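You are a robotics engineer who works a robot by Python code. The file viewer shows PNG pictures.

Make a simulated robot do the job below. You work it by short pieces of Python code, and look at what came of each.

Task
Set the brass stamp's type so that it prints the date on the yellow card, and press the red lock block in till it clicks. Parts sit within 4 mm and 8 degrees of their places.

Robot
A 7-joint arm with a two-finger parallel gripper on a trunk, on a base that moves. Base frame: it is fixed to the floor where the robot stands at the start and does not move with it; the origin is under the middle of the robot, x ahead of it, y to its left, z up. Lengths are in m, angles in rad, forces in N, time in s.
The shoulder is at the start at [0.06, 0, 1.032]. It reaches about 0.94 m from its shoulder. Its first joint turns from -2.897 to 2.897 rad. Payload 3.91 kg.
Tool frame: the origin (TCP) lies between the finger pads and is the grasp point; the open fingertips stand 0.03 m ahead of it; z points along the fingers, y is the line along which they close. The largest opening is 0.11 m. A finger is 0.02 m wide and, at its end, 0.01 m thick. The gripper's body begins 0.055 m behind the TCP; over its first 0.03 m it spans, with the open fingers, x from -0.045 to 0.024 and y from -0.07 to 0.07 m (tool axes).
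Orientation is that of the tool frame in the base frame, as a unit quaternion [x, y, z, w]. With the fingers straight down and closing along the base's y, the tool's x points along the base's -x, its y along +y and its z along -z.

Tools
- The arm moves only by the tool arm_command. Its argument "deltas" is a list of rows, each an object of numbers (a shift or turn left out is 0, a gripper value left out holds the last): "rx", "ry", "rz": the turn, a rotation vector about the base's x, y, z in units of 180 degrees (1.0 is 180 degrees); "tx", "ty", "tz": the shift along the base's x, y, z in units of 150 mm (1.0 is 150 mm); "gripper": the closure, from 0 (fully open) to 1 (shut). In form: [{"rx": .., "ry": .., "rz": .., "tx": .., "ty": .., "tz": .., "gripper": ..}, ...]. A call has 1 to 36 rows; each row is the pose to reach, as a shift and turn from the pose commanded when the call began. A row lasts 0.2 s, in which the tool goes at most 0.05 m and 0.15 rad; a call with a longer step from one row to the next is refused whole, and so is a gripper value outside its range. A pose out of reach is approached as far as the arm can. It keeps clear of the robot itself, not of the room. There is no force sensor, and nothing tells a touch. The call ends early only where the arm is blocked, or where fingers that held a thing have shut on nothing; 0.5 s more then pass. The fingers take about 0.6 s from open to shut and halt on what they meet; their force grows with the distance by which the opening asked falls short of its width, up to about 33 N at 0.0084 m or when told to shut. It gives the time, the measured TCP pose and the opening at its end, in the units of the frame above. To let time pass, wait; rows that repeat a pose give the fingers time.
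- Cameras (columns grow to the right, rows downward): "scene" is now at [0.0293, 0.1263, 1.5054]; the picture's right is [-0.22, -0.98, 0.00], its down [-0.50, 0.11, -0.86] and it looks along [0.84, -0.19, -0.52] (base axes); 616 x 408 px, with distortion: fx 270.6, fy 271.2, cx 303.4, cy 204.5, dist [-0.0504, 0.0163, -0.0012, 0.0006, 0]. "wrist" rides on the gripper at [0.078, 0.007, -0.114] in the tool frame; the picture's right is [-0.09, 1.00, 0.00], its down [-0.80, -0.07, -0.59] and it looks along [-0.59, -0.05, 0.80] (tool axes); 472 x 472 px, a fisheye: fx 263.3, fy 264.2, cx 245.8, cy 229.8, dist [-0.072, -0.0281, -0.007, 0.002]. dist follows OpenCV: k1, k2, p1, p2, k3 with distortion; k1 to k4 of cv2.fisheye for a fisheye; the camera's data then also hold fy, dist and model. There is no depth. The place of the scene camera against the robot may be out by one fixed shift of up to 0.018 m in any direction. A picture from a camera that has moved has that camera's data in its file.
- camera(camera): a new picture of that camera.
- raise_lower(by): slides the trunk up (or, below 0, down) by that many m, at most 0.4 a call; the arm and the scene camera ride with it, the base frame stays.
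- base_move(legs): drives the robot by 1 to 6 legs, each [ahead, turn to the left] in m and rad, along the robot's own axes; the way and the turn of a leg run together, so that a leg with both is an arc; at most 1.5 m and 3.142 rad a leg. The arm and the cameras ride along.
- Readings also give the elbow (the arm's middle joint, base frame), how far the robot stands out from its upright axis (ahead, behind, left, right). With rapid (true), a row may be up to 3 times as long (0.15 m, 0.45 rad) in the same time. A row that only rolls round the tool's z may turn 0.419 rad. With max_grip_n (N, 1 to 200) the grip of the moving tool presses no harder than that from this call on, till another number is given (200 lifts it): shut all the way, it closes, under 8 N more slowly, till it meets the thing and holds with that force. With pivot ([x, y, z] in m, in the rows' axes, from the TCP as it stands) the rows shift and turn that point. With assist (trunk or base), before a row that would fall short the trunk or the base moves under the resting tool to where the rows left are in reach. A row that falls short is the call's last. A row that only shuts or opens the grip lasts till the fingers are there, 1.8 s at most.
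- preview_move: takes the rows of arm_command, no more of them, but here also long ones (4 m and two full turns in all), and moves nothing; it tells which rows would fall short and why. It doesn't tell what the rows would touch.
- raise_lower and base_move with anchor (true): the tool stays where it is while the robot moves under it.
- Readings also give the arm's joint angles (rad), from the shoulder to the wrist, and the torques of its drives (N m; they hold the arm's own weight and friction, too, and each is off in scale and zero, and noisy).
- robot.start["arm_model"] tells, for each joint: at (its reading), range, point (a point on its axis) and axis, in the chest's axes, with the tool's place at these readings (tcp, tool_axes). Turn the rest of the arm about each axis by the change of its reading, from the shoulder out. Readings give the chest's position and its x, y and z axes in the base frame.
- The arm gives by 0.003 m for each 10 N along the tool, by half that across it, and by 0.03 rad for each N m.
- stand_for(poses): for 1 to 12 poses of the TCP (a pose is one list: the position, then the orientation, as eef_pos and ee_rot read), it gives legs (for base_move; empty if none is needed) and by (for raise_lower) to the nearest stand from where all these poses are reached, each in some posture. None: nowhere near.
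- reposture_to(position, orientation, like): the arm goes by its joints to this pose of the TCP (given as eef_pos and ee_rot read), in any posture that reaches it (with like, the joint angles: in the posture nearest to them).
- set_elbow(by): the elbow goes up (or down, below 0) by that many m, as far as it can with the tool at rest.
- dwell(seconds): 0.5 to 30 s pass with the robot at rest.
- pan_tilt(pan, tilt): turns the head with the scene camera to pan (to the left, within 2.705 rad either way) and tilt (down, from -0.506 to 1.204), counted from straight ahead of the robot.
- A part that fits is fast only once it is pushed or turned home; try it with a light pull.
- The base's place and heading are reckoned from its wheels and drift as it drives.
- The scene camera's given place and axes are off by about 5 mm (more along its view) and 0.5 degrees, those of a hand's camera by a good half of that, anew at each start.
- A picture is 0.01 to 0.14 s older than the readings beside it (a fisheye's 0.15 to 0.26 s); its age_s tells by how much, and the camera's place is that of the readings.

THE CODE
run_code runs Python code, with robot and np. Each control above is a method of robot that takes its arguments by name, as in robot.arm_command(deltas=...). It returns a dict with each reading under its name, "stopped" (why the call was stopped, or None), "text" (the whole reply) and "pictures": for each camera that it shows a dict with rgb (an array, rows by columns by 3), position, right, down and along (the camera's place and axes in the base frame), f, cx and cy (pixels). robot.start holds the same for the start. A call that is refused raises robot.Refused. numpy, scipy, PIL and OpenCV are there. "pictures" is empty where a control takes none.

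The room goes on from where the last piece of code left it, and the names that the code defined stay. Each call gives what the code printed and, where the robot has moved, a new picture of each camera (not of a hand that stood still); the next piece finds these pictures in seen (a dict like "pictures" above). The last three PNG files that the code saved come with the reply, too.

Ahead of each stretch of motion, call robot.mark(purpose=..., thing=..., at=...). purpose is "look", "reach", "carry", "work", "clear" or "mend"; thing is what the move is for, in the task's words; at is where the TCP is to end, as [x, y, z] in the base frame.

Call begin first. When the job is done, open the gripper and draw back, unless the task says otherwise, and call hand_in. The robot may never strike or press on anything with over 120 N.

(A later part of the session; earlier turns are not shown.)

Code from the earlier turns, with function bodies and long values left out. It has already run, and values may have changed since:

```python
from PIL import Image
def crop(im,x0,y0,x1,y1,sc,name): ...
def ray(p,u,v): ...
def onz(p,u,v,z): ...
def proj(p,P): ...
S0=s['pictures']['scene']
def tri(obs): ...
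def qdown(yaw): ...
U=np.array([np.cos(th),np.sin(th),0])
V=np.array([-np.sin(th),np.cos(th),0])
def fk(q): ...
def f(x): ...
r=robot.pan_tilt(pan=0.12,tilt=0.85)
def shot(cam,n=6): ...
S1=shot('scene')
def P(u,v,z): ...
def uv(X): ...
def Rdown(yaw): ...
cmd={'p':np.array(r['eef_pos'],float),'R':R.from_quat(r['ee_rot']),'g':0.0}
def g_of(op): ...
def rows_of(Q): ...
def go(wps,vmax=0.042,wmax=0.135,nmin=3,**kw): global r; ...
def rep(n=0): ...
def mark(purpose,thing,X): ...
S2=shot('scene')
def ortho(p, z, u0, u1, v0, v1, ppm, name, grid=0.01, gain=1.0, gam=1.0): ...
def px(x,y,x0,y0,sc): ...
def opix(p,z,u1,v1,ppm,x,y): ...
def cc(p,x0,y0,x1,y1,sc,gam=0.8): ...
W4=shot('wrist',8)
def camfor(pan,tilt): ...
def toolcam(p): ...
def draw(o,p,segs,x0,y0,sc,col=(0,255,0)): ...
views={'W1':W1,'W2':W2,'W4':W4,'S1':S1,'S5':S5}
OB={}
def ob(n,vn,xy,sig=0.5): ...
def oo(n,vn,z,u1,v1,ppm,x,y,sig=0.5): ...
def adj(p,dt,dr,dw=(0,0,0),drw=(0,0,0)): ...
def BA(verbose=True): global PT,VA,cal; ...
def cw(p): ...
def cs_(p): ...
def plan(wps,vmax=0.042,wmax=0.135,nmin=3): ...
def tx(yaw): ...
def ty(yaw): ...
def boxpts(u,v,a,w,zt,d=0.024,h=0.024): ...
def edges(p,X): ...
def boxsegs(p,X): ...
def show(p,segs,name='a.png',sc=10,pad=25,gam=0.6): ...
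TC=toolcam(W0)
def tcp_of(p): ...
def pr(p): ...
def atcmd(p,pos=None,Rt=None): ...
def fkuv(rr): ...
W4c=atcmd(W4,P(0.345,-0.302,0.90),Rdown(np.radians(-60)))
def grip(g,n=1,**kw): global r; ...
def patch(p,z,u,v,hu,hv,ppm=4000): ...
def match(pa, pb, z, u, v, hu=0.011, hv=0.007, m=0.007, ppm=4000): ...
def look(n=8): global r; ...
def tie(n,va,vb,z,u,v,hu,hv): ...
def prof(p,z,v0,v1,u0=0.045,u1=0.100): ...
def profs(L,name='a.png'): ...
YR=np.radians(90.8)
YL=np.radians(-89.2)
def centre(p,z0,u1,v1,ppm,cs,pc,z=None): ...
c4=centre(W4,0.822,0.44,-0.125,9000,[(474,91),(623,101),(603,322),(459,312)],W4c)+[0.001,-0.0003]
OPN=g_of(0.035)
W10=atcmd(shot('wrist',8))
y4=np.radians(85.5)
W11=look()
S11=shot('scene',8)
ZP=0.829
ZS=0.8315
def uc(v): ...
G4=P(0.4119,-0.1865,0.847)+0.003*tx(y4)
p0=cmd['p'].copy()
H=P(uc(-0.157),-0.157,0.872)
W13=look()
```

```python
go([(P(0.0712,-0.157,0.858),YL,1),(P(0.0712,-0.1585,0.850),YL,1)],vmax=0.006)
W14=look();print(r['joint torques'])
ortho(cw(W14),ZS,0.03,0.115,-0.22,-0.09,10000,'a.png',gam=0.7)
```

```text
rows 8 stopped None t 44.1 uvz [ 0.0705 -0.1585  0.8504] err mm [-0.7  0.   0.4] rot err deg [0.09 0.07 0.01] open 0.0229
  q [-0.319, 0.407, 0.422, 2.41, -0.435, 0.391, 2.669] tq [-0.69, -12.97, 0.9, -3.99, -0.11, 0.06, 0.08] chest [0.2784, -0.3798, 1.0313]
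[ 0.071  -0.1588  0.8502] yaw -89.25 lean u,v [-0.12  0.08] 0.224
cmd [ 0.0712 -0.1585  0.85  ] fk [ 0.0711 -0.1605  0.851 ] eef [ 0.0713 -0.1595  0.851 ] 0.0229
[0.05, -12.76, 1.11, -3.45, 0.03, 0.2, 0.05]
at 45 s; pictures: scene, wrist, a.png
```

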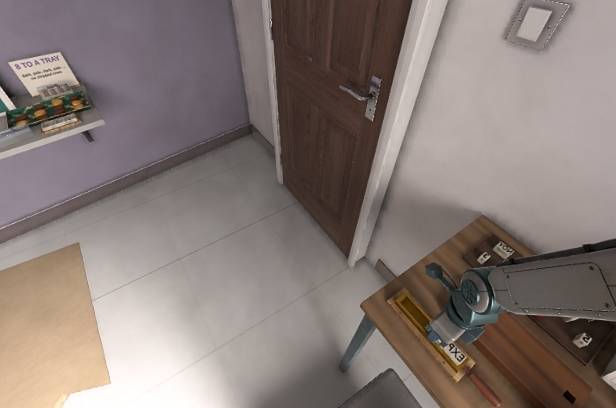

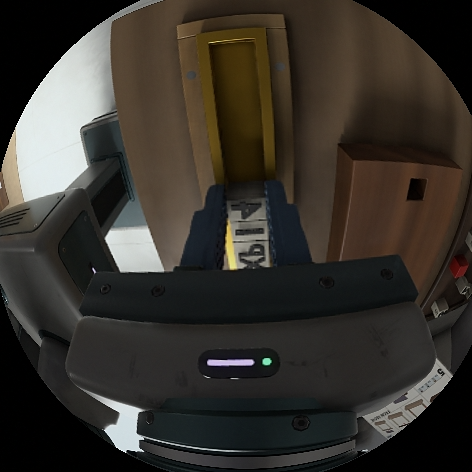

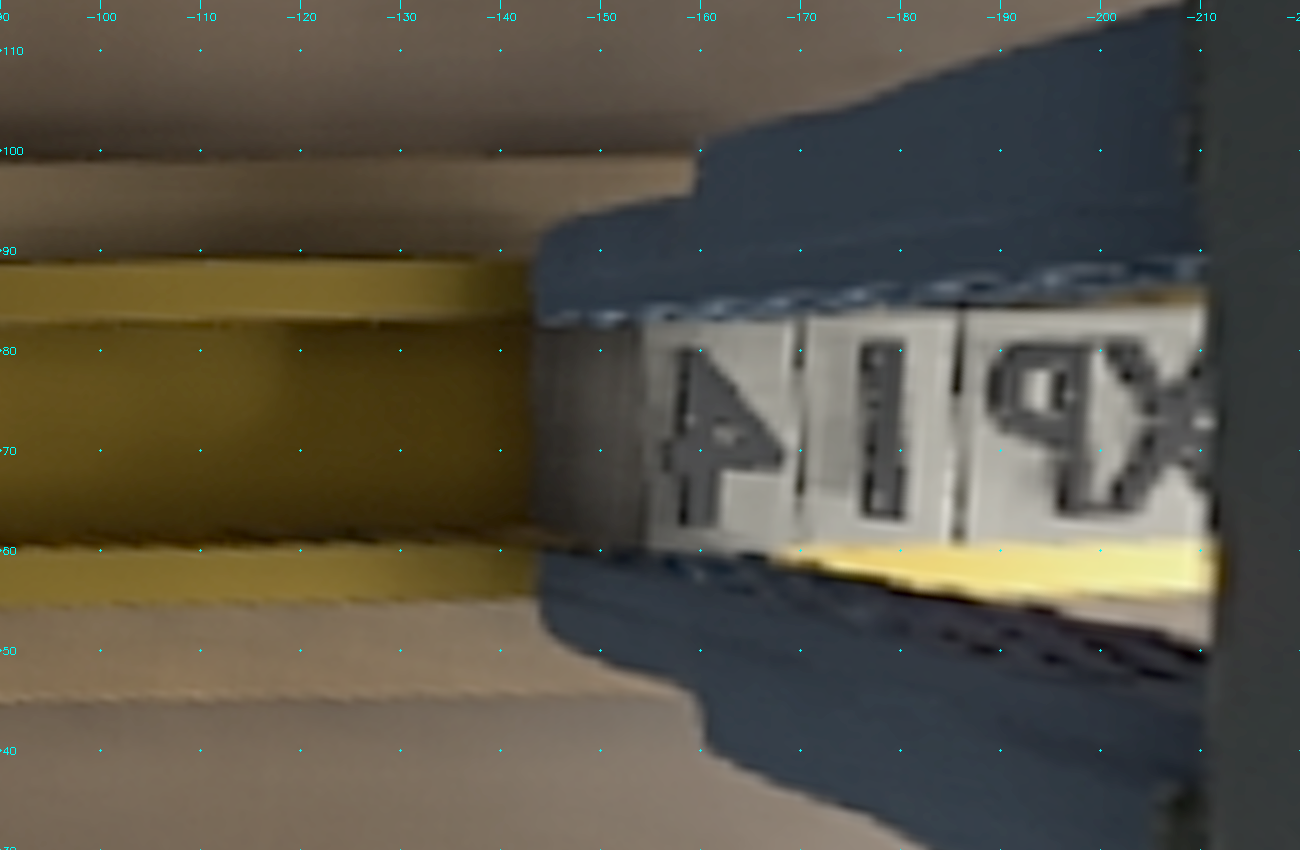

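```python
mark('clear','type piece 4',cmd['p']+[0,0,0.03])
grip(OPN)
yM=np.radians(-6.3);GM=P(0.340,-0.1553,0.847)
p0=cmd['p'].copy()
mark('reach','type piece MAR',GM)
go([(p0+[0,0,0.028],YL,OPN),(P(0.12,-0.158,0.90),YL+0.3,OPN),(GM+[0,0,0.052]-0.03*U,yM-0.1,OPN),(GM+[0,0,0.028],yM,OPN),(GM,yM,OPN)])
W15=atcmd(shot('wrist',4))
show(cw(W15),boxsegs(W15,boxpts(0.340,-0.1553,np.radians(83.7),0.040,ZP)),pad=40)
```

```text
rows 1 stopped None t 45.1 uvz [ 0.0713 -0.1595  0.8509] err mm [ 0.1 -1.   0.9] rot err deg [0.09 0.07 0.01] open 0.0349
  q [-0.319, 0.405, 0.421, 2.414, -0.436, 0.389, 2.67] tq [0.15, -12.33, 1.17, -4.33, 0.03, 0.04, 0.07] chest [0.2785, -0.3798, 1.0313]
rows 16 stopped None t 48.7 uvz [ 0.3403 -0.1557  0.8468] err mm [ 0.3 -0.4 -0.2] rot err deg [-0.02 -0.11 -0.05] open 0.0349
  q [0.075, 0.911, 0.717, 1.592, -0.714, 0.916, 1.007] tq [-0.33, -21.25, 4.87, -5.18, -0.1, -0.08, 0.13] chest [0.2785, -0.3798, 1.0312]
a.png crop 180 117 8
at 49 s; pictures: scene, wrist, a.png
```

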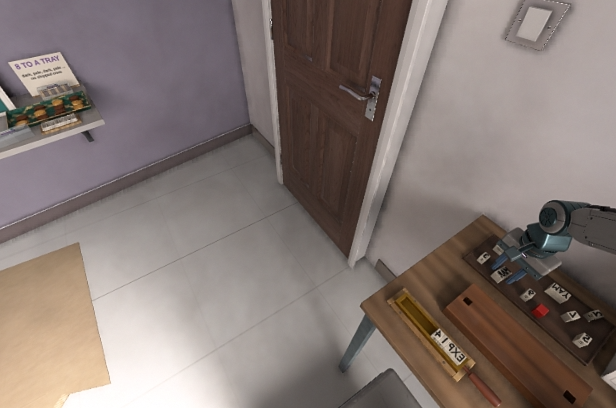

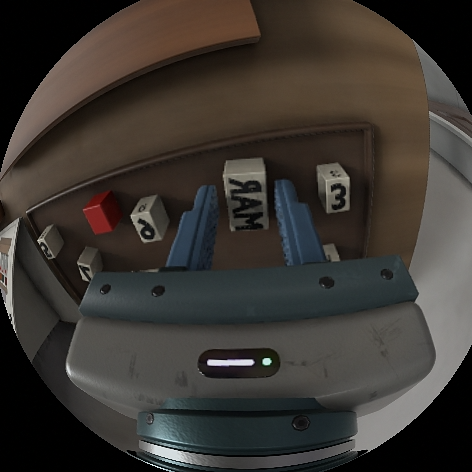

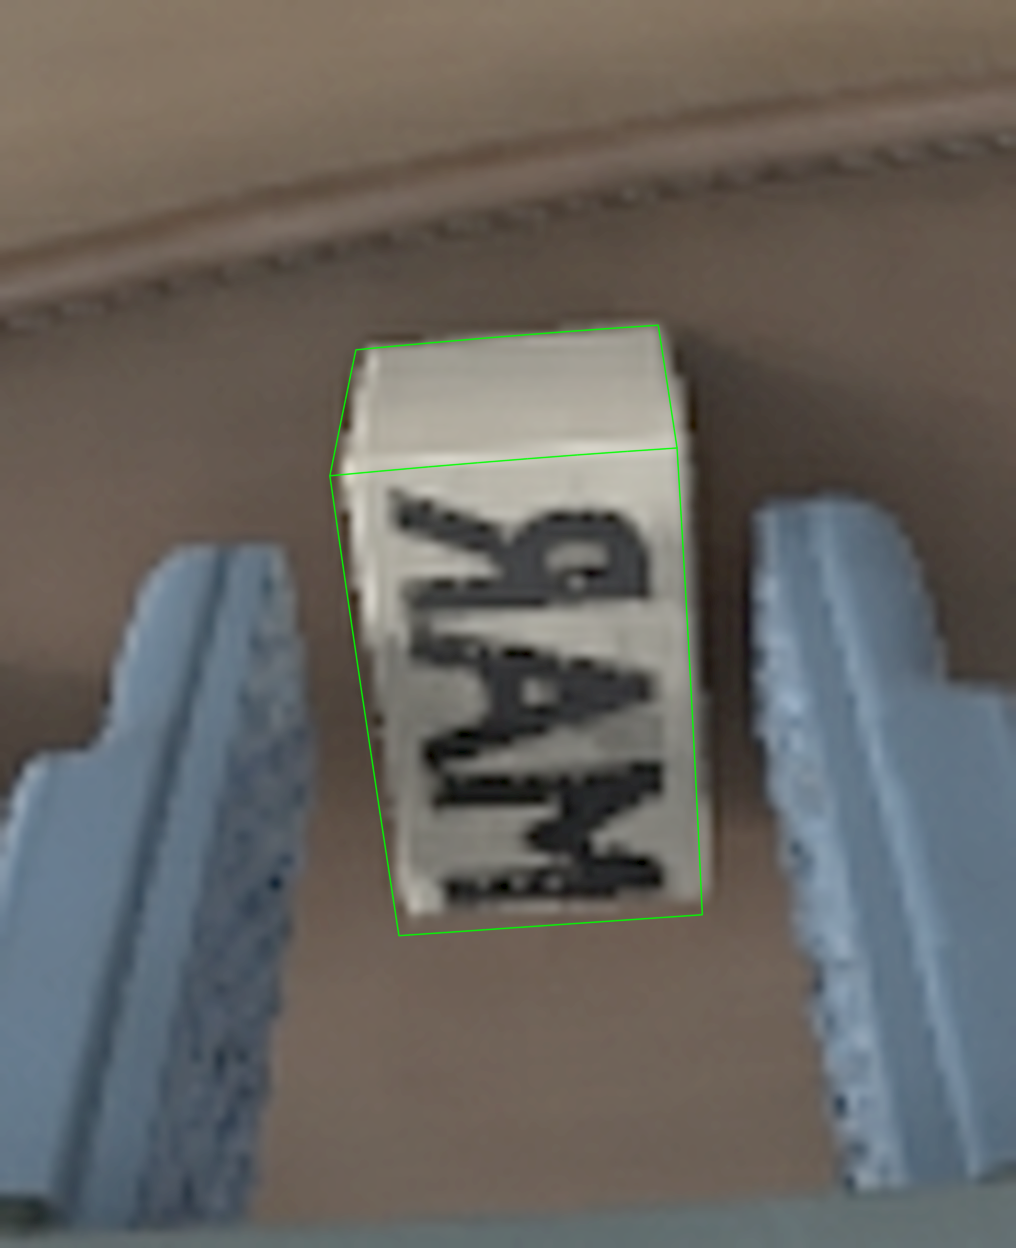

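```python
grip(1.0)
assert 0.021<r['opening']<0.025
W16=atcmd(shot('wrist',4))
mark('carry','type piece MAR',P(uc(-0.1345),-0.1345,0.850))
p0=cmd['p'].copy();H=P(uc(-0.1325),-0.1325,0.871)
go([(p0+[0,0,0.038],yM,1),(P(0.29,-0.152,0.915),yM-0.3,1),(P(0.095,-0.133,0.908),YL+0.12,1),(H,YL,1)])
W17=look();print(r['elbow'])
ortho(cw(W17),0.828,0.03,0.115,-0.21,-0.07,10000,'a.png',gam=0.7)
def chan(z=0.819,v0=-0.059,v1=-0.227):
    return [(P(uc(v0)+d,v0,z),P(uc(v1)+d,v1,z)) for d in (-.0188,-.0124,.0124,.0188)]
def held(w,off=0.0,top=0.0185,h=0.024):
    c=uv(cmd['p']+off*tx(cmd['yaw']));return boxpts(c[0],c[1],cmd['yaw']+np.pi/2,w,c[2]-top,h=h)
show(cw(W17),boxsegs(W17,held(0.040))+chan(v1=-0.11),'b.png',pad=15)
```

```text
rows 1 stopped None t 50.0 uvz [ 0.3402 -0.1549  0.8475] err mm [0.2 0.4 0.5] rot err deg [-0.02 -0.11 -0.05] open 0.0235
  q [0.075, 0.909, 0.717, 1.592, -0.714, 0.918, 1.007] tq [-0.64, -20.95, 4.38, -5.66, 0.0, 0.03, 0.11] chest [0.2785, -0.3799, 1.0312]
rows 16 stopped None t 53.5 uvz [ 0.0712 -0.1325  0.871 ] err mm [0.3 0.  0. ] rot err deg [-0.22  0.27  0.1 ] open 0.0235
  q [-0.326, 0.384, 0.48, 2.353, -0.382, 0.478, 2.672] tq [0.5, -13.25, 1.41, -4.5, 0.0, 0.12, 0.02] chest [0.2785, -0.3797, 1.031]
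[ 0.0699 -0.132   0.872 ] yaw -89.03 lean u,v [-0.24 -0.06] 0.225
cmd [ 0.0709 -0.1325  0.871 ] fk [ 0.0708 -0.134   0.8707] eef [ 0.0713 -0.1326  0.8713] 0.0235
[0.479, -0.2595, 1.373]
b.png crop 190 59 6
at 54 s; pictures: scene, wrist, a.png, b.png
```

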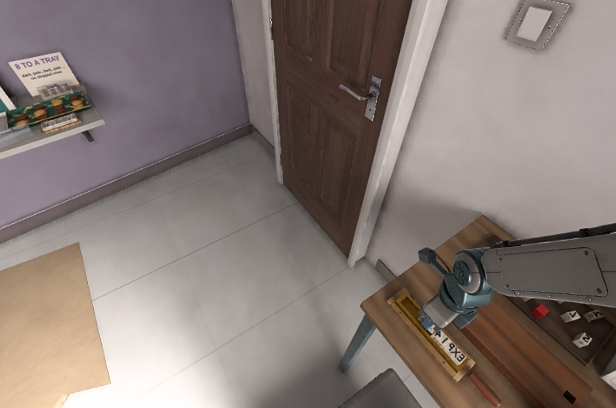

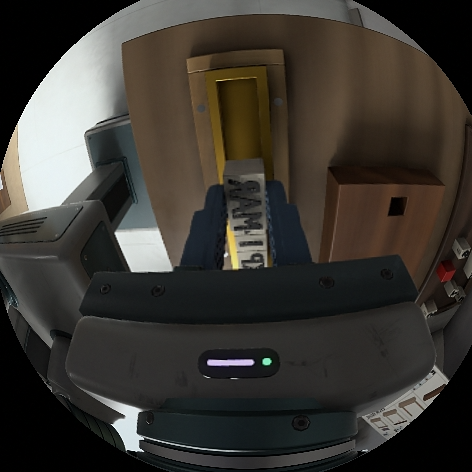

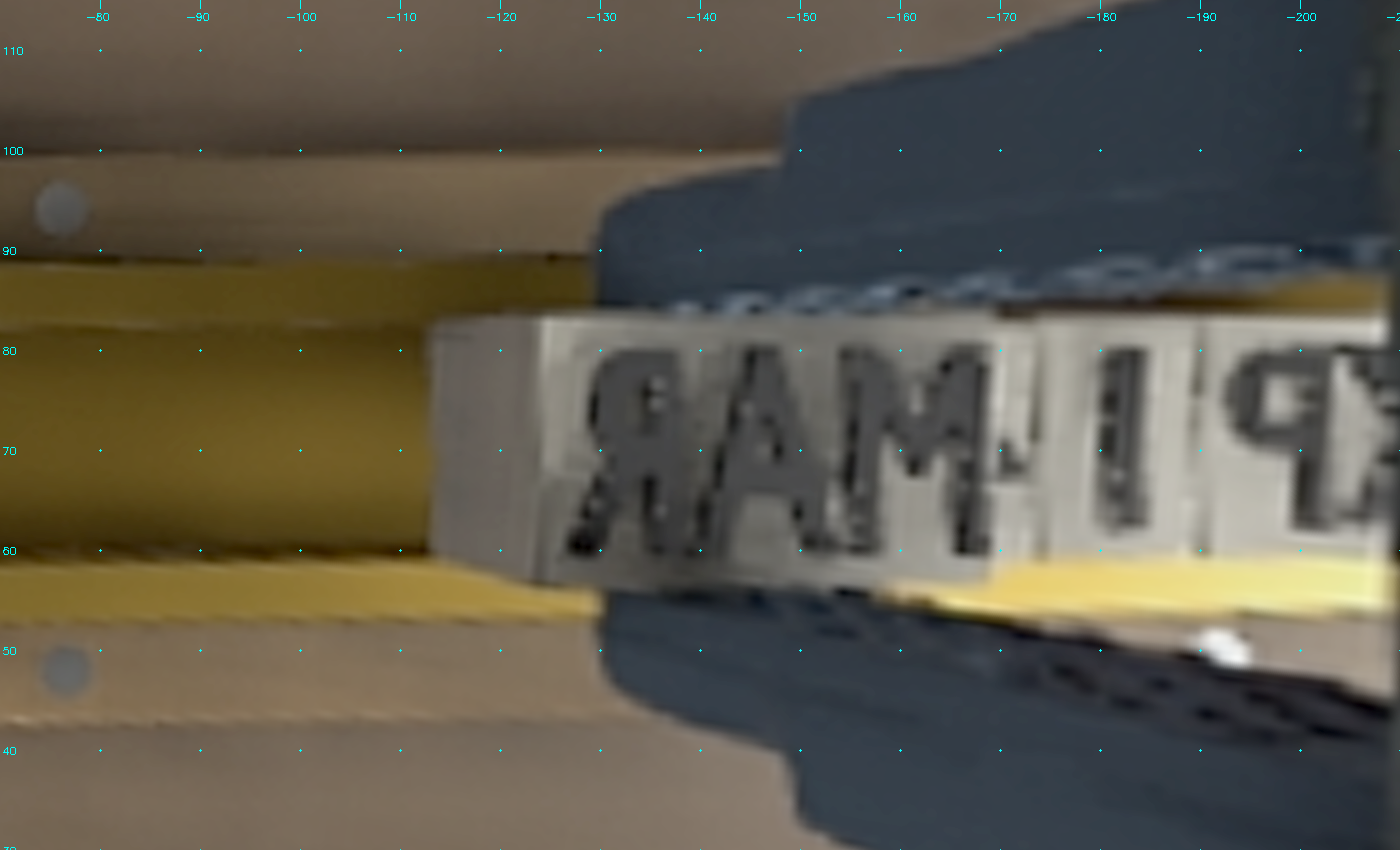

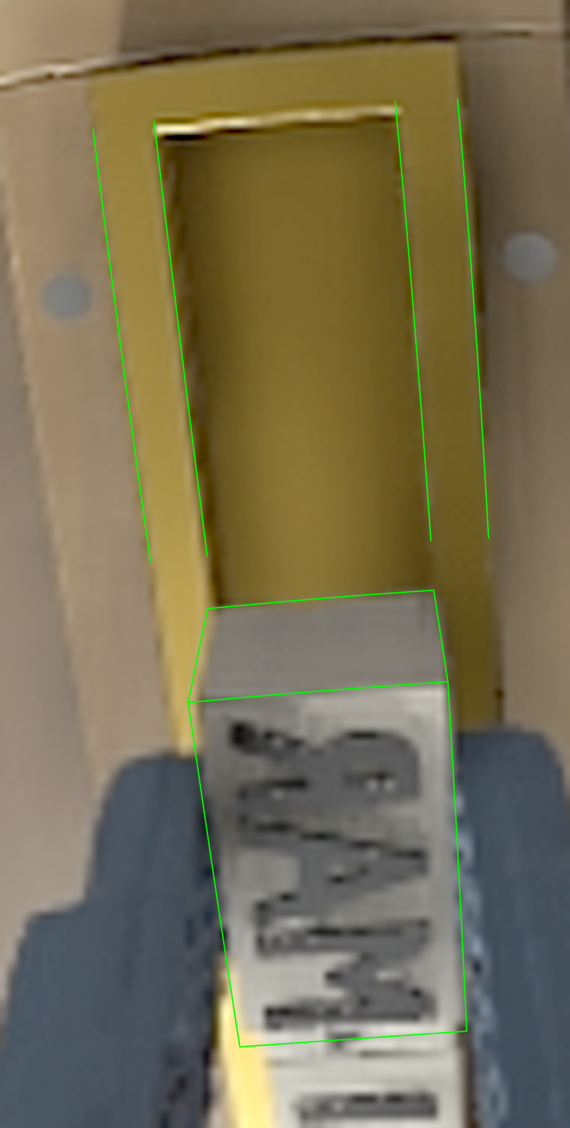

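```python
go([(P(0.0708,-0.1328,0.858),YL,1),(P(0.0708,-0.1350,0.850),YL,1)],vmax=0.006)
W18=look();print(r['joint torques'])
ortho(cw(W18),ZS,0.03,0.115,-0.20,-0.04,9000,'a.png',gam=0.7)
Image.fromarray(np.hstack([cc(W16,0,190,110,400,5),cc(W4,70,190,180,400,5)])).save('b.png')
Image.fromarray(cc(S1,365,105,445,230,8)).save('c.png')
```

```text
rows 7 stopped None t 55.4 uvz [ 0.07   -0.1346  0.8525] err mm [-0.8  0.4  2.5] rot err deg [0.02 0.16 0.1 ] open 0.0235
  q [-0.405, 0.422, 0.387, 2.365, -0.393, 0.41, 2.676] tq [-0.17, -13.04, 0.48, -2.93, -0.12, 0.28, 0.12] chest [0.2785, -0.3798, 1.0311]
[ 0.0693 -0.1347  0.8501] yaw -88.99 lean u,v [-0.24  0.01] 0.234
cmd [ 0.0708 -0.135   0.85  ] fk [ 0.071  -0.1365  0.8515] eef [ 0.07   -0.1346  0.8525] 0.0235
[0.08, -12.58, 0.6, -2.95, -0.03, 0.26, 0.09]
at 56 s; pictures: scene, wrist, a.png, b.png, c.png
```

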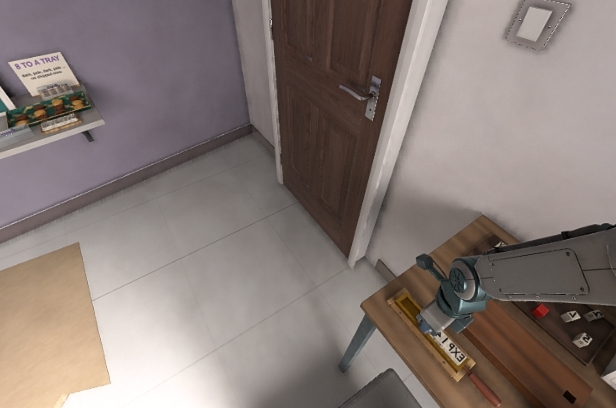

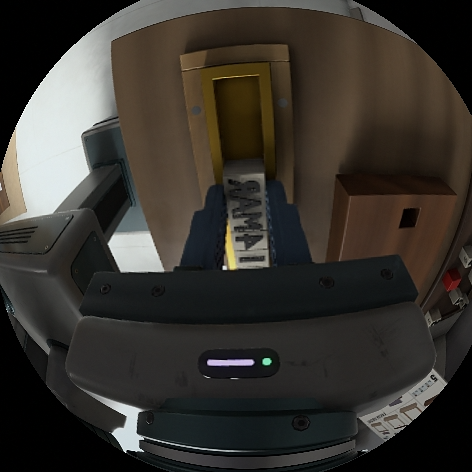

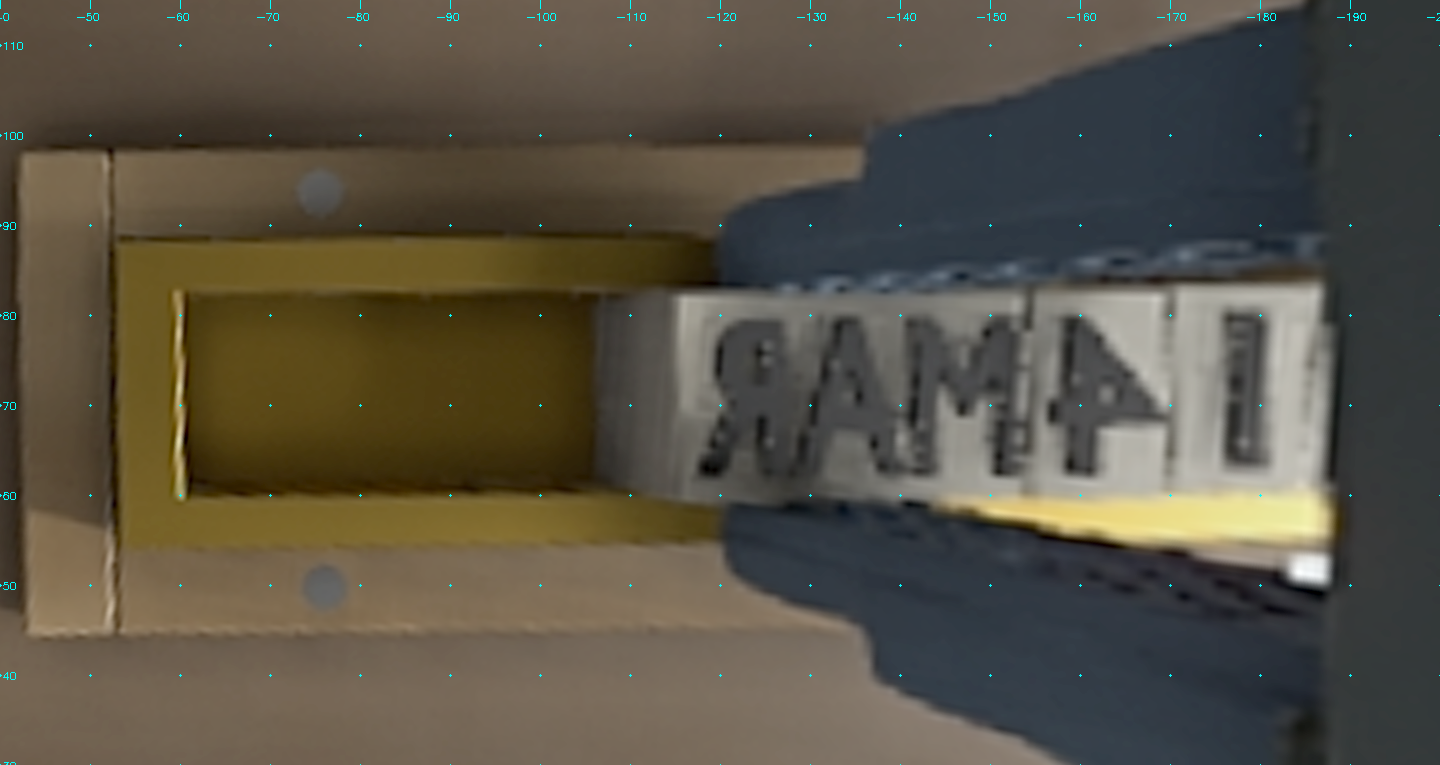

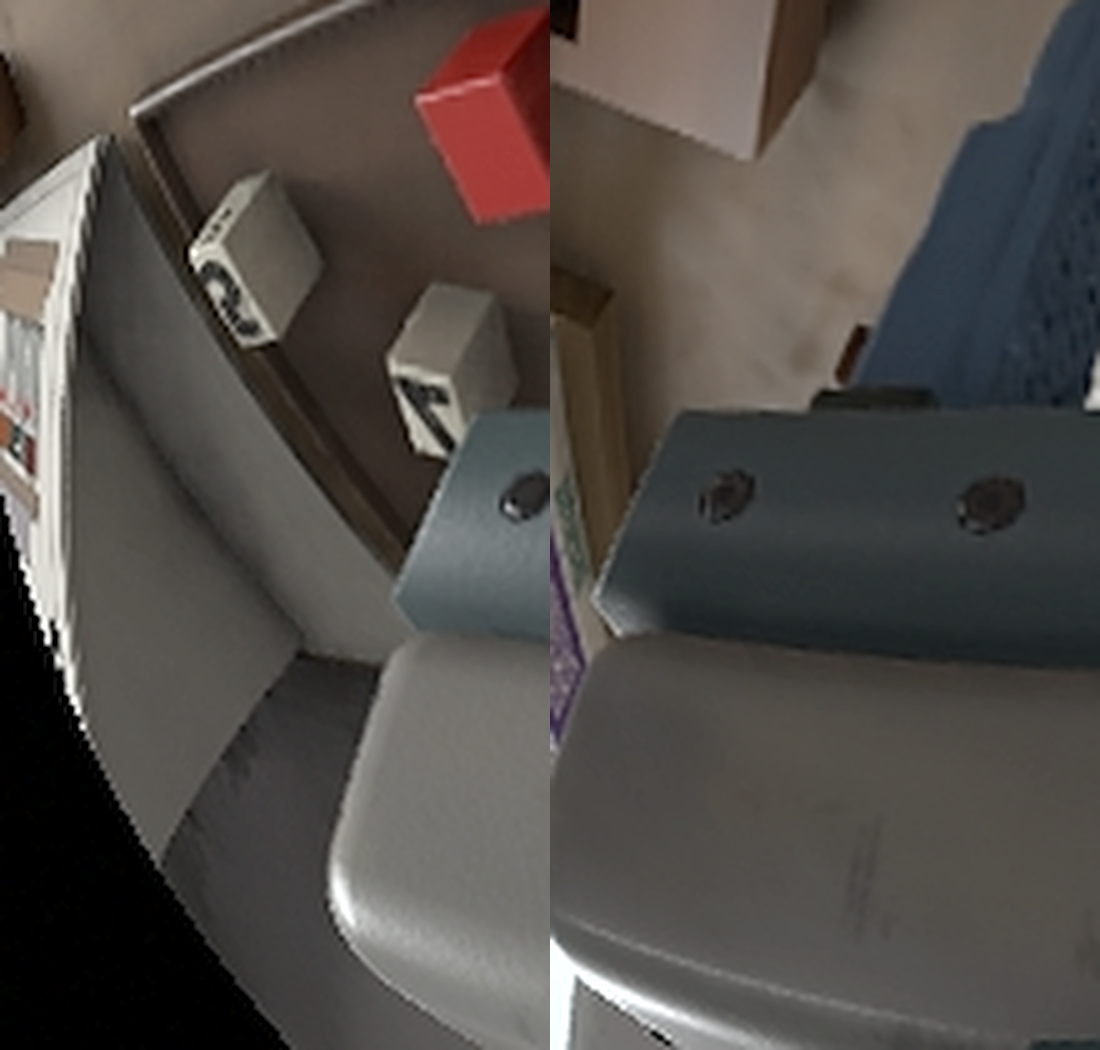

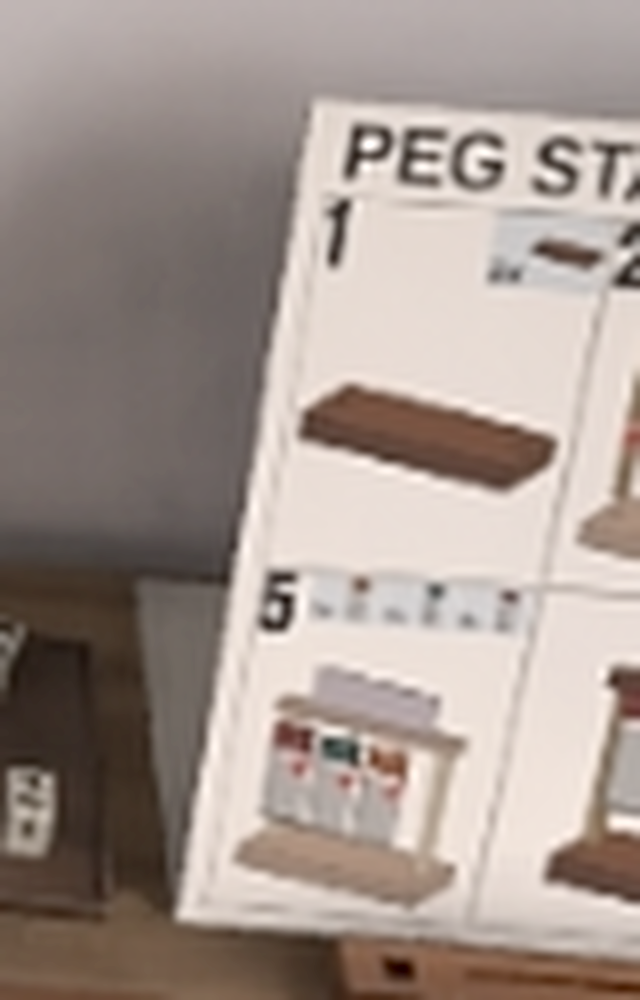

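```python
s1=cs_(S1);s0=cs_(S0)
A_,e=tri([(s1,*px(177,920,365,105,8)),(cw(W16),*px(108,133,0,190,5))]);print('bottom',uv(A_),e)
B_,e=tri([(s1,*px(313,98,365,105,8)),(s0,*px(414,147,240,130,4))]);print('top',uv(B_),e)
print('bottom via S0',uv(tri([(s1,*px(177,920,365,105,8)),(s0,*px(474,440,240,130,4))])[0]))
print('base back corner',uv(onz(s1,*px(135,578,365,105,8),0.803)))
d=ray(s1,*px(313,98,365,105,8));t=((A_-s1['position'])@V)/(d@V);B2=s1['position']+t*d;print('top if square',uv(B2))
# the 2 and the 7
c2=centre(W4,0.822,0.445,-0.25,9000,[(815,-15),(955,40),(888,207),(752,165)],W4c)
c7=centre(W4,0.822,0.445,-0.25,9000,[(556,440),(692,498),(603,697),(470,645)],W4c)
print('2 BLb,FLb from W11',[uv(onz(VA['W11'],*opix(VA['W11'],0.828,0.45,-0.12,6000,*c)[1:],z)) for c,z in (((1238,88),0.805),((1199,200),0.805),((1298,54),0.829))])
print('2 FRb from W4',uv(onz(cw(W4c),*opix(W4,0.822,0.445,-0.25,9000,770,343)[1:],0.805)))
# gripper outline in tool frame, on the plane x=0.024
tc=cw(TC)
for q in ((87,272),(79,309),(66,368),(72,388),(130,420),(408,252),(422,292),(437,350),(428,377),(360,408),(135,430),(357,425)):
    d=ray(tc,*q);print(q,(tc['position']+d*(0.024-tc['position'][0])/d[0]).round(3))
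Image.fromarray(cc(S0,440,170,616,345,6)).save('a.png')
Image.fromarray(cc(S2,250,150,350,280,8)).save('b.png')
```

```text
bottom [ 0.3094 -0.4101  0.8009] [np.float64(9.496953011550441e-05), np.float64(9.496953011548197e-05)]
top [ 0.4725 -0.4108  1.0571] [np.float64(6.928269366644318e-05), np.float64(6.928269366671866e-05)]
bottom via S0 [ 0.319  -0.413   0.7907]
base back corner [ 0.5008 -0.4055  0.803 ]
top if square [ 0.4698 -0.4101  1.0588]
[ 0.4273 -0.3388] ang [-20.2 -19. ] size 19.7 15.5
[ 0.3772 -0.31  ] ang [-23.2 -21.7] size 23.4 15.4
2 BLb,FLb from W11 [array([ 0.441, -0.335,  0.805]), array([ 0.4195, -0.3275,  0.805 ]), array([ 0.4407, -0.3359,  0.829 ])]
2 FRb from W4 [ 0.413  -0.3431  0.805 ]
(87, 272) [ 0.024 -0.057 -0.058]
(79, 309) [ 0.024 -0.053 -0.076]
(66, 368) [ 0.024 -0.05  -0.1  ]
(72, 388) [ 0.024 -0.046 -0.106]
(130, 420) [ 0.024 -0.025 -0.109]
(408, 252) [ 0.024  0.059 -0.058]
(422, 292) [ 0.024  0.056 -0.076]
(437, 350) [ 0.024  0.053 -0.098]
(428, 377) [ 0.024  0.048 -0.105]
(360, 408) [ 0.024  0.027 -0.106]
(135, 430) [ 0.024 -0.023 -0.112]
(357, 425) [ 0.024  0.026 -0.11 ]
at 56 s; pictures: a.png, b.png
```

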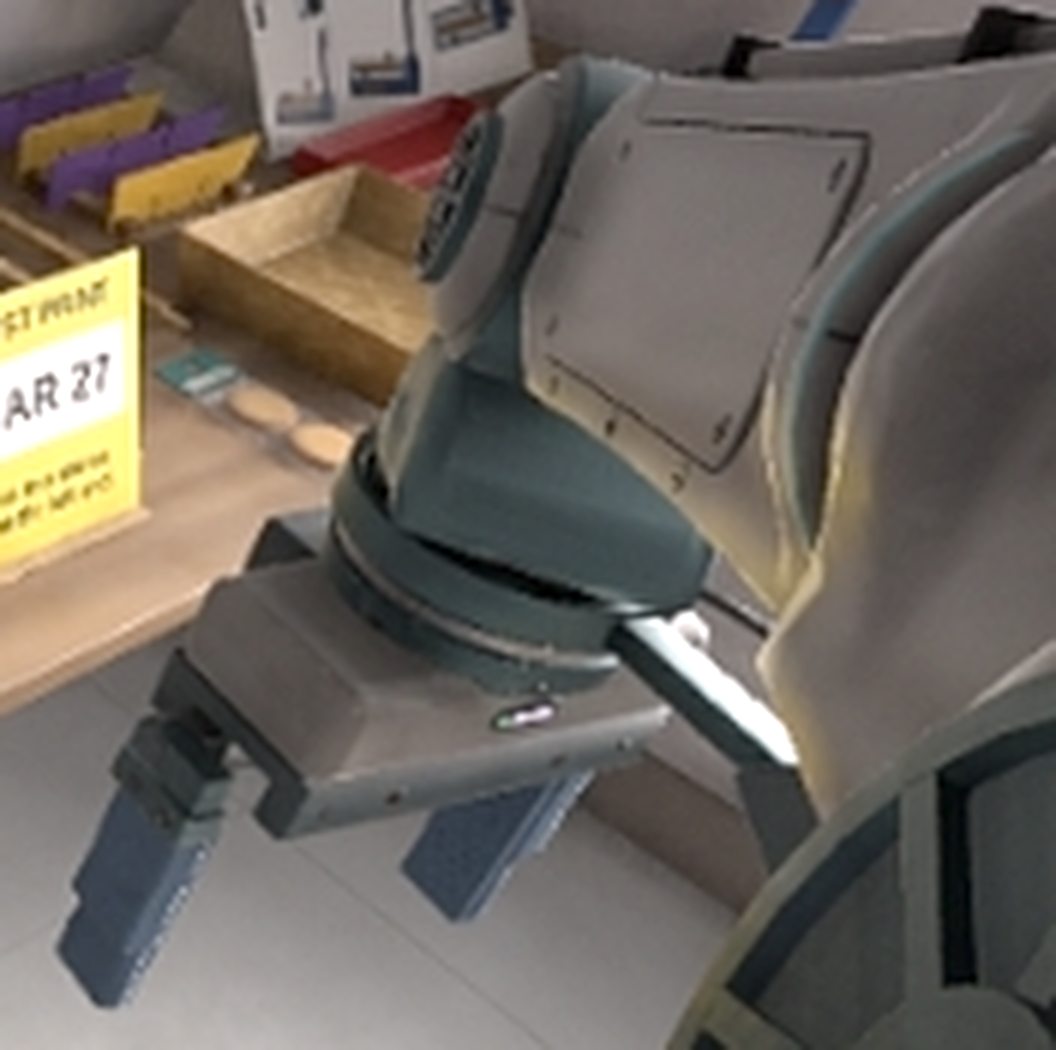

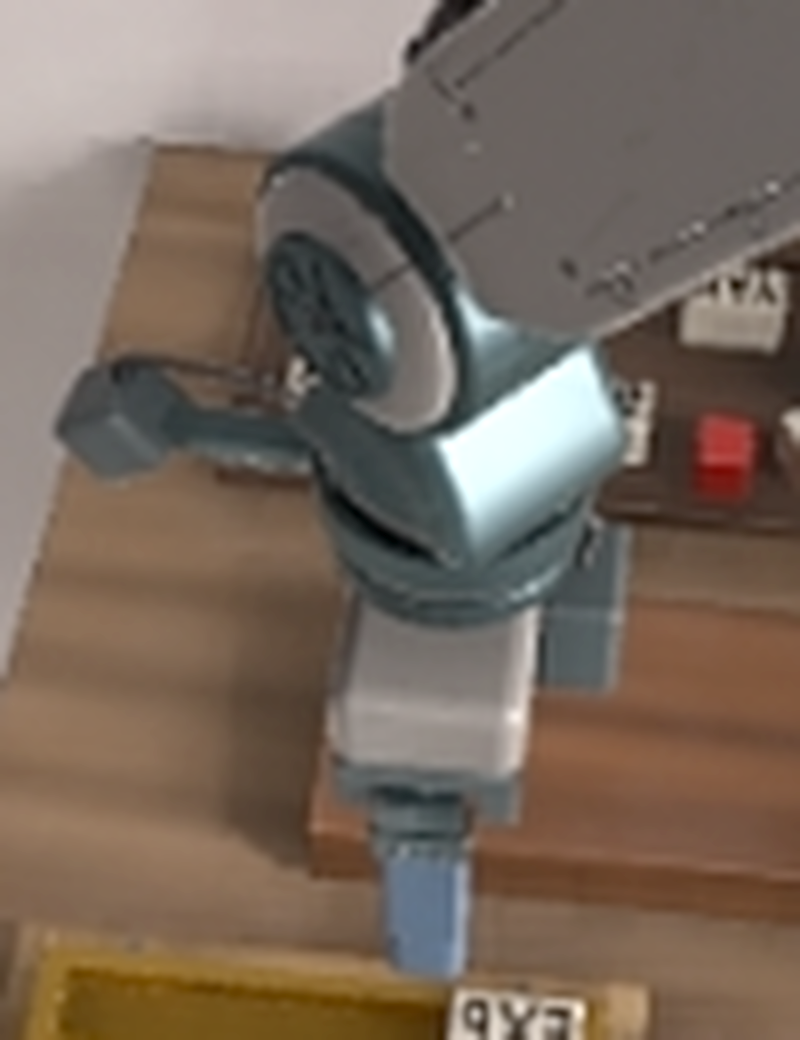

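```python
mark('clear','type piece MAR',cmd['p']+[0,0,0.03])
grip(OPN)
y2=np.radians(-109.7);c2=np.array([0.4275,-0.3390]);G2=P(*c2,0.847)+0.003*tx(y2)
p0=cmd['p'].copy()
mark('reach','type piece 2',G2)
go([(p0+[0,0,0.028],YL,OPN),(P(0.12,-0.16,0.90),YL-0.03,OPN),(G2+[0,0,0.05]-0.035*U+0.025*V,y2+0.03,OPN),(G2+[0,0,0.019],y2,OPN)])
W19=look();print(uv(np.array(r['elbow'])))
show(cw(W19),boxsegs(W19,boxpts(*c2,np.radians(-19.7),0.016,ZP))+boxsegs(W19,boxpts(*c7,np.radians(-22.5),0.016,ZP)),pad=30,gam=0.5)
```

```text
rows 1 stopped None t 56.5 uvz [ 0.071  -0.1358  0.85  ] err mm [ 0.2 -0.8  0. ] rot err deg [0.02 0.16 0.1 ] open 0.0351
  q [-0.408, 0.424, 0.384, 2.368, -0.396, 0.407, 2.679] tq [0.0, -13.31, 1.3, -3.97, -0.03, 0.07, 0.06] chest [0.2784, -0.3798, 1.0309]
rows 15 stopped None t 59.8 uvz [ 0.428  -0.3365  0.8662] err mm [-0.5 -0.3  0.2] rot err deg [-0.05  0.1   0.05] open 0.0351
  q [0.117, 0.873, 0.29, 1.368, -0.272, 0.941, 2.145] tq [-0.44, -24.43, 1.65, -6.66, -0.07, -0.1, 0.11] chest [0.2786, -0.3799, 1.0312]
[ 0.4287 -0.3368  0.8668] yaw -109.49 lean u,v [-0.15  0.06] 0.236
cmd [ 0.4285 -0.3362  0.866 ] fk [ 0.4279 -0.3377  0.8661] eef [ 0.4278 -0.3362  0.8666] 0.0351
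[ 0.1314 -0.399   1.2507]
a.png crop 111 132 7
at 60 s; pictures: scene, wrist, a.png
```

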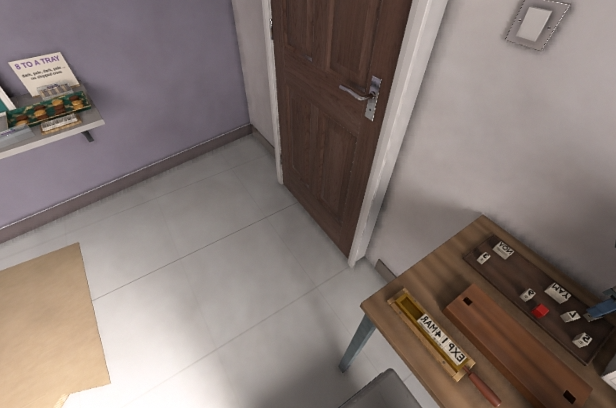

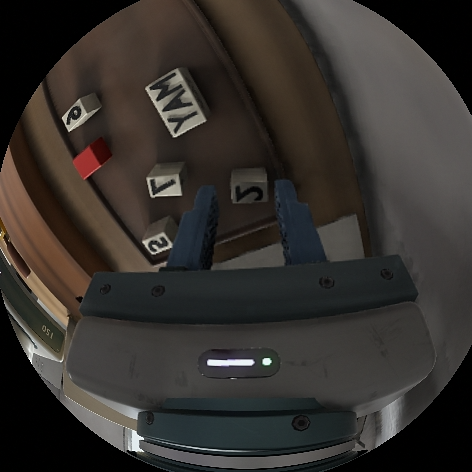

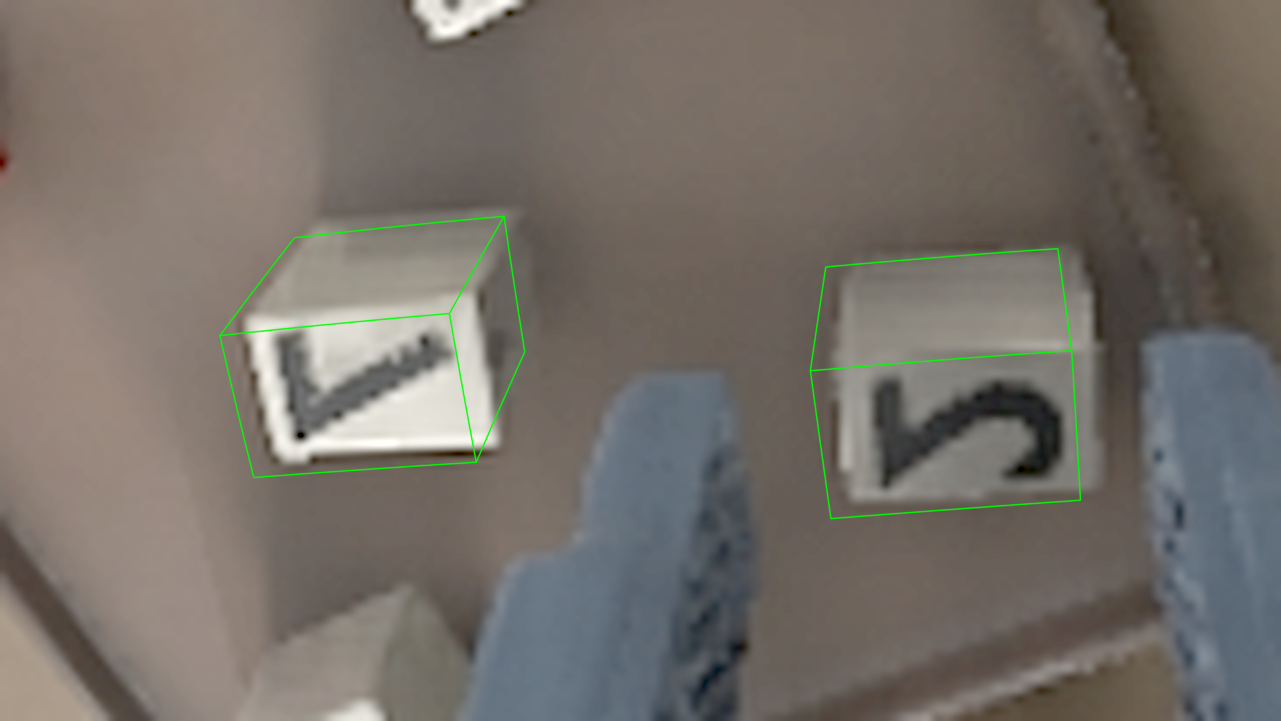

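```python
def cen2(pc,cs,x0,y0,sc,z):
    X=np.array([uv(onz(cw(pc),*px(*c,x0,y0,sc),z)) for c in cs])[:,:2]
    a=X[0]+X[1]-X[2]-X[3];b=X[0]+X[3]-X[1]-X[2]
    print(X.mean(0).round(4),'ang',np.degrees([np.arctan2(a[1],a[0]),np.arctan2(-b[0],b[1])]).round(1),'size',(np.linalg.norm(a)*500).round(1),(np.linalg.norm(b)*500).round(1));return X.mean(0)
c2=cen2(W19,[(1096,343),(1103,486),(851,502),(832,362)],111,132,7,0.828)
c7=cen2(W19,[(475,294),(499,447),(277,463),(243,317)],111,132,7,0.828)
G2=P(*c2,0.847)+0.003*tx(y2)
mark('reach','type piece 2',G2)
go([(G2+[0,0,0.012],y2,OPN),(G2,y2,OPN)],vmax=0.015)
grip(1.0)
assert 0.021<r['opening']<0.025
W20=atcmd(shot('wrist',4))
mark('carry','type piece 2',P(uc(-0.104),-0.104,0.850))
p0=cmd['p'].copy();H=P(uc(-0.1015),-0.1015,0.871)
go([(p0+[0,0,0.038],y2,1),(P(0.385,-0.305,0.915),y2+0.03,1),(P(0.095,-0.112,0.908),YL-0.02,1),(H,YL,1)])
W21=look();print(r['elbow'])
ortho(cw(W21),0.828,0.03,0.115,-0.18,-0.04,10000,'a.png',gam=0.7)
show(cw(W21),boxsegs(W21,held(0.0156,-0.003))+chan(v1=-0.095),'b.png',pad=20)
```

```text
[ 0.4297 -0.3392] ang [-20.2 -19.7] size 24.2 15.2
[ 0.3798 -0.3099] ang [-22.4 -22.6] size 23.9 16.4
rows 5 stopped None t 61.5 uvz [ 0.4306 -0.3372  0.8475] err mm [-0.1 -0.8  0.5] rot err deg [-0.05  0.1   0.21] open 0.0351
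  q [0.112, 0.904, 0.279, 1.363, -0.276, 0.913, 2.145] tq [-0.58, -23.71, 1.78, -6.65, -0.01, -0.06, 0.14] chest [0.2786, -0.3799, 1.0312]
rows 1 stopped None t 62.6 uvz [ 0.4308 -0.337   0.8472] err mm [ 0.1 -0.6  0.2] rot err deg [-0.05  0.1   0.21] open 0.0234
  q [0.11, 0.906, 0.279, 1.361, -0.276, 0.913, 2.145] tq [-0.25, -23.42, 1.69, -6.9, -0.02, 0.08, 0.08] chest [0.2785, -0.3799, 1.0312]
rows 16 stopped None t 66.0 uvz [ 0.0707 -0.1037  0.8719] err mm [ 0.3 -2.2  0.9] rot err deg [ 0.09  0.07 -0.15] open 0.0234
  q [-0.436, 0.412, 0.435, 2.288, -0.351, 0.504, 2.705] tq [0.1, -14.24, 1.28, -4.43, 0.05, -0.1, 0.04] chest [0.2785, -0.3798, 1.031]
[ 0.0691 -0.102   0.8733] yaw -89.39 lean u,v [-0.25  0.05] 0.23
cmd [ 0.0704 -0.1015  0.871 ] fk [ 0.0698 -0.1028  0.871 ] eef [ 0.0706 -0.1037  0.8718] 0.0234
[0.4724, -0.2415, 1.366]
b.png crop 190 99 9
at 67 s; pictures: scene, wrist, a.png, b.png
```

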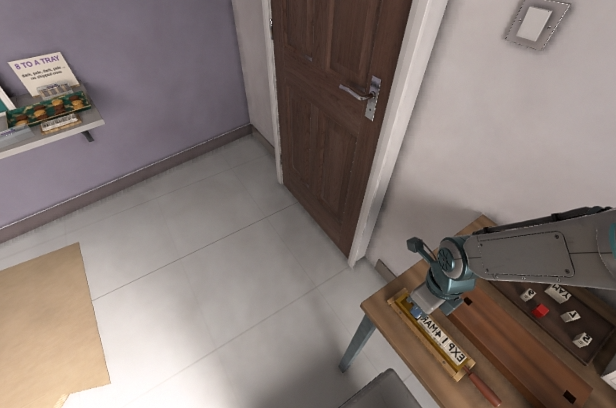

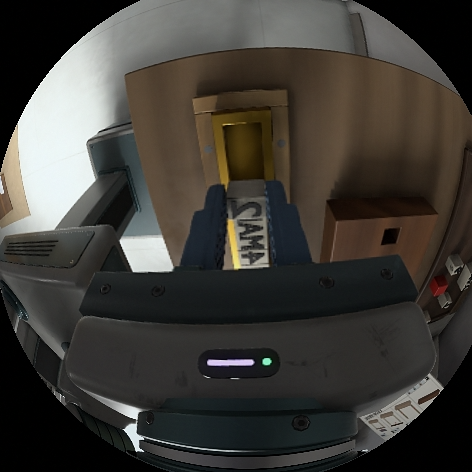

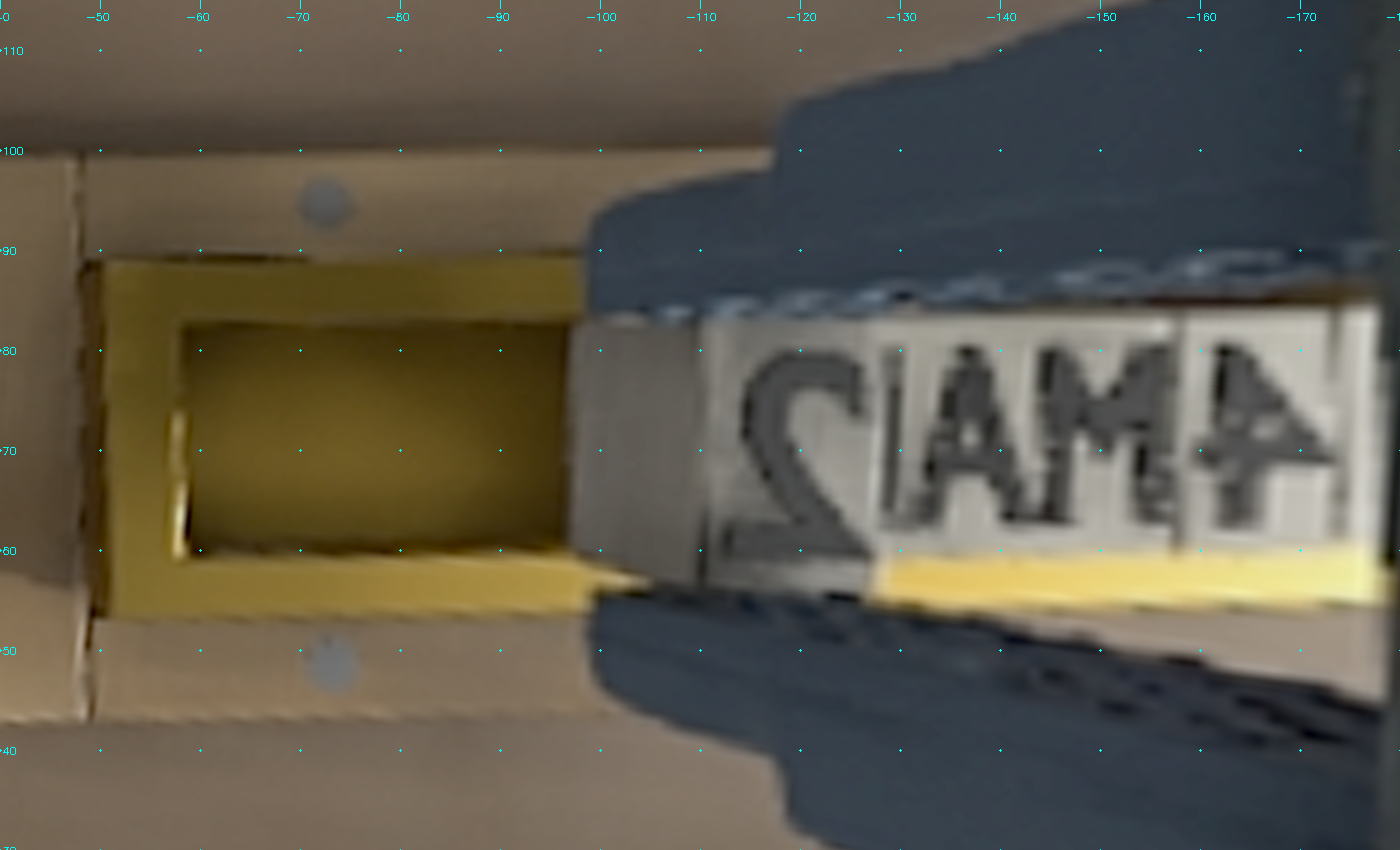

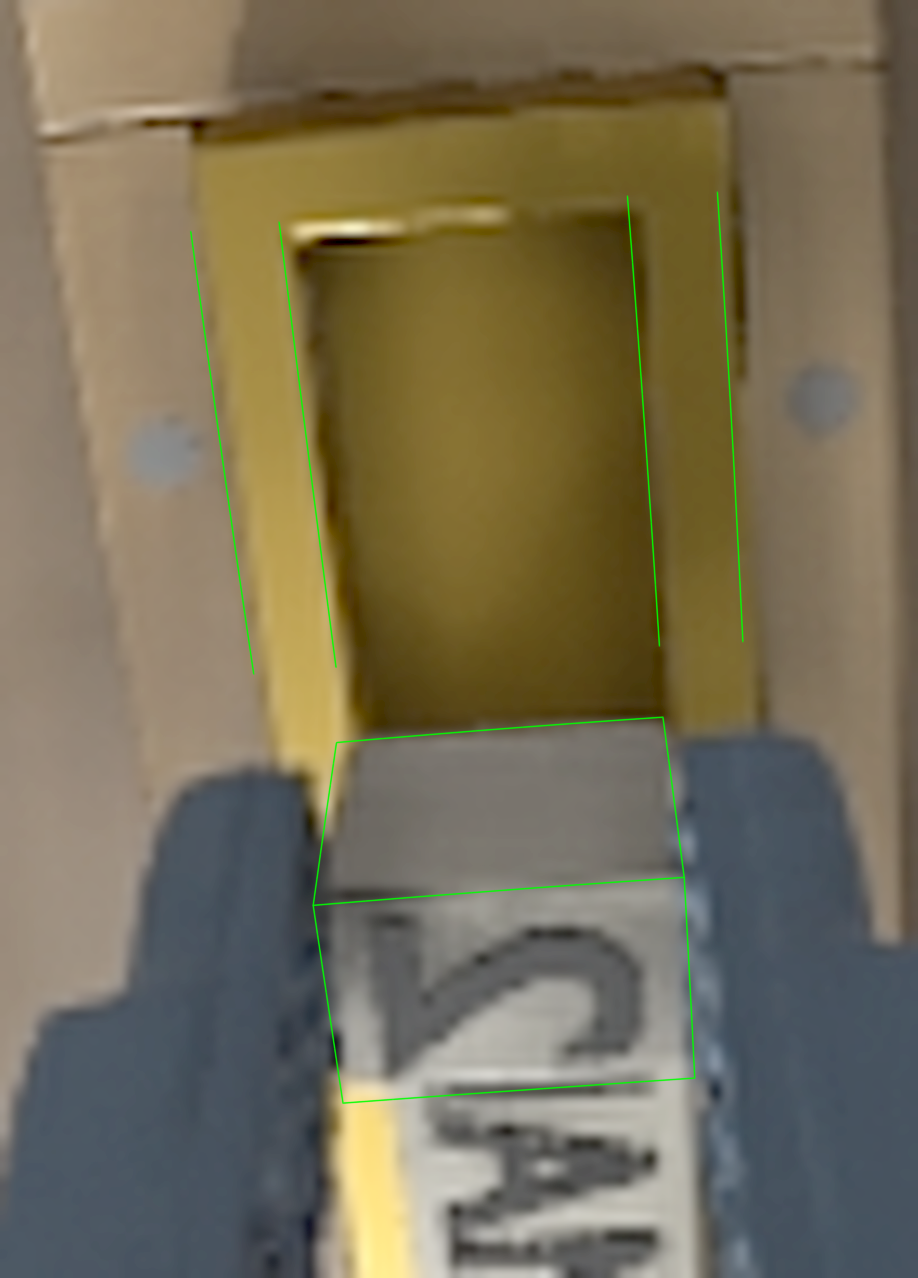

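```python
go([(P(0.0708,-0.1018,0.858),YL,1),(P(0.0708,-0.1039,0.850),YL,1)],vmax=0.006)
W22=look();print(r['joint torques'])
ortho(cw(W22),ZS,0.03,0.115,-0.18,-0.04,10000,'a.png',gam=0.7)
Image.fromarray(np.hstack([cc(W16,75,180,130,245,12),cc(W20,55,130,110,195,12)])).save('b.png')
```

```text
rows 7 stopped None t 68.0 uvz [ 0.0704 -0.1033  0.8503] err mm [-0.4  0.6  0.3] rot err deg [ 0.18  0.14 -0.15] open 0.0234
  q [-0.503, 0.452, 0.353, 2.299, -0.354, 0.44, 2.7] tq [0.33, -14.06, 0.93, -3.64, -0.07, 0.03, 0.03] chest [0.2785, -0.38, 1.031]
[ 0.0713 -0.1031  0.8503] yaw -89.25 lean u,v [-0.1   0.14] 0.223
cmd [ 0.0708 -0.1039  0.85  ] fk [ 0.07   -0.1053  0.8507] eef [ 0.0704 -0.1033  0.8503] 0.0234
[-0.19, -13.82, 0.91, -3.69, -0.08, 0.12, 0.07]
at 69 s; pictures: scene, wrist, a.png, b.png
```

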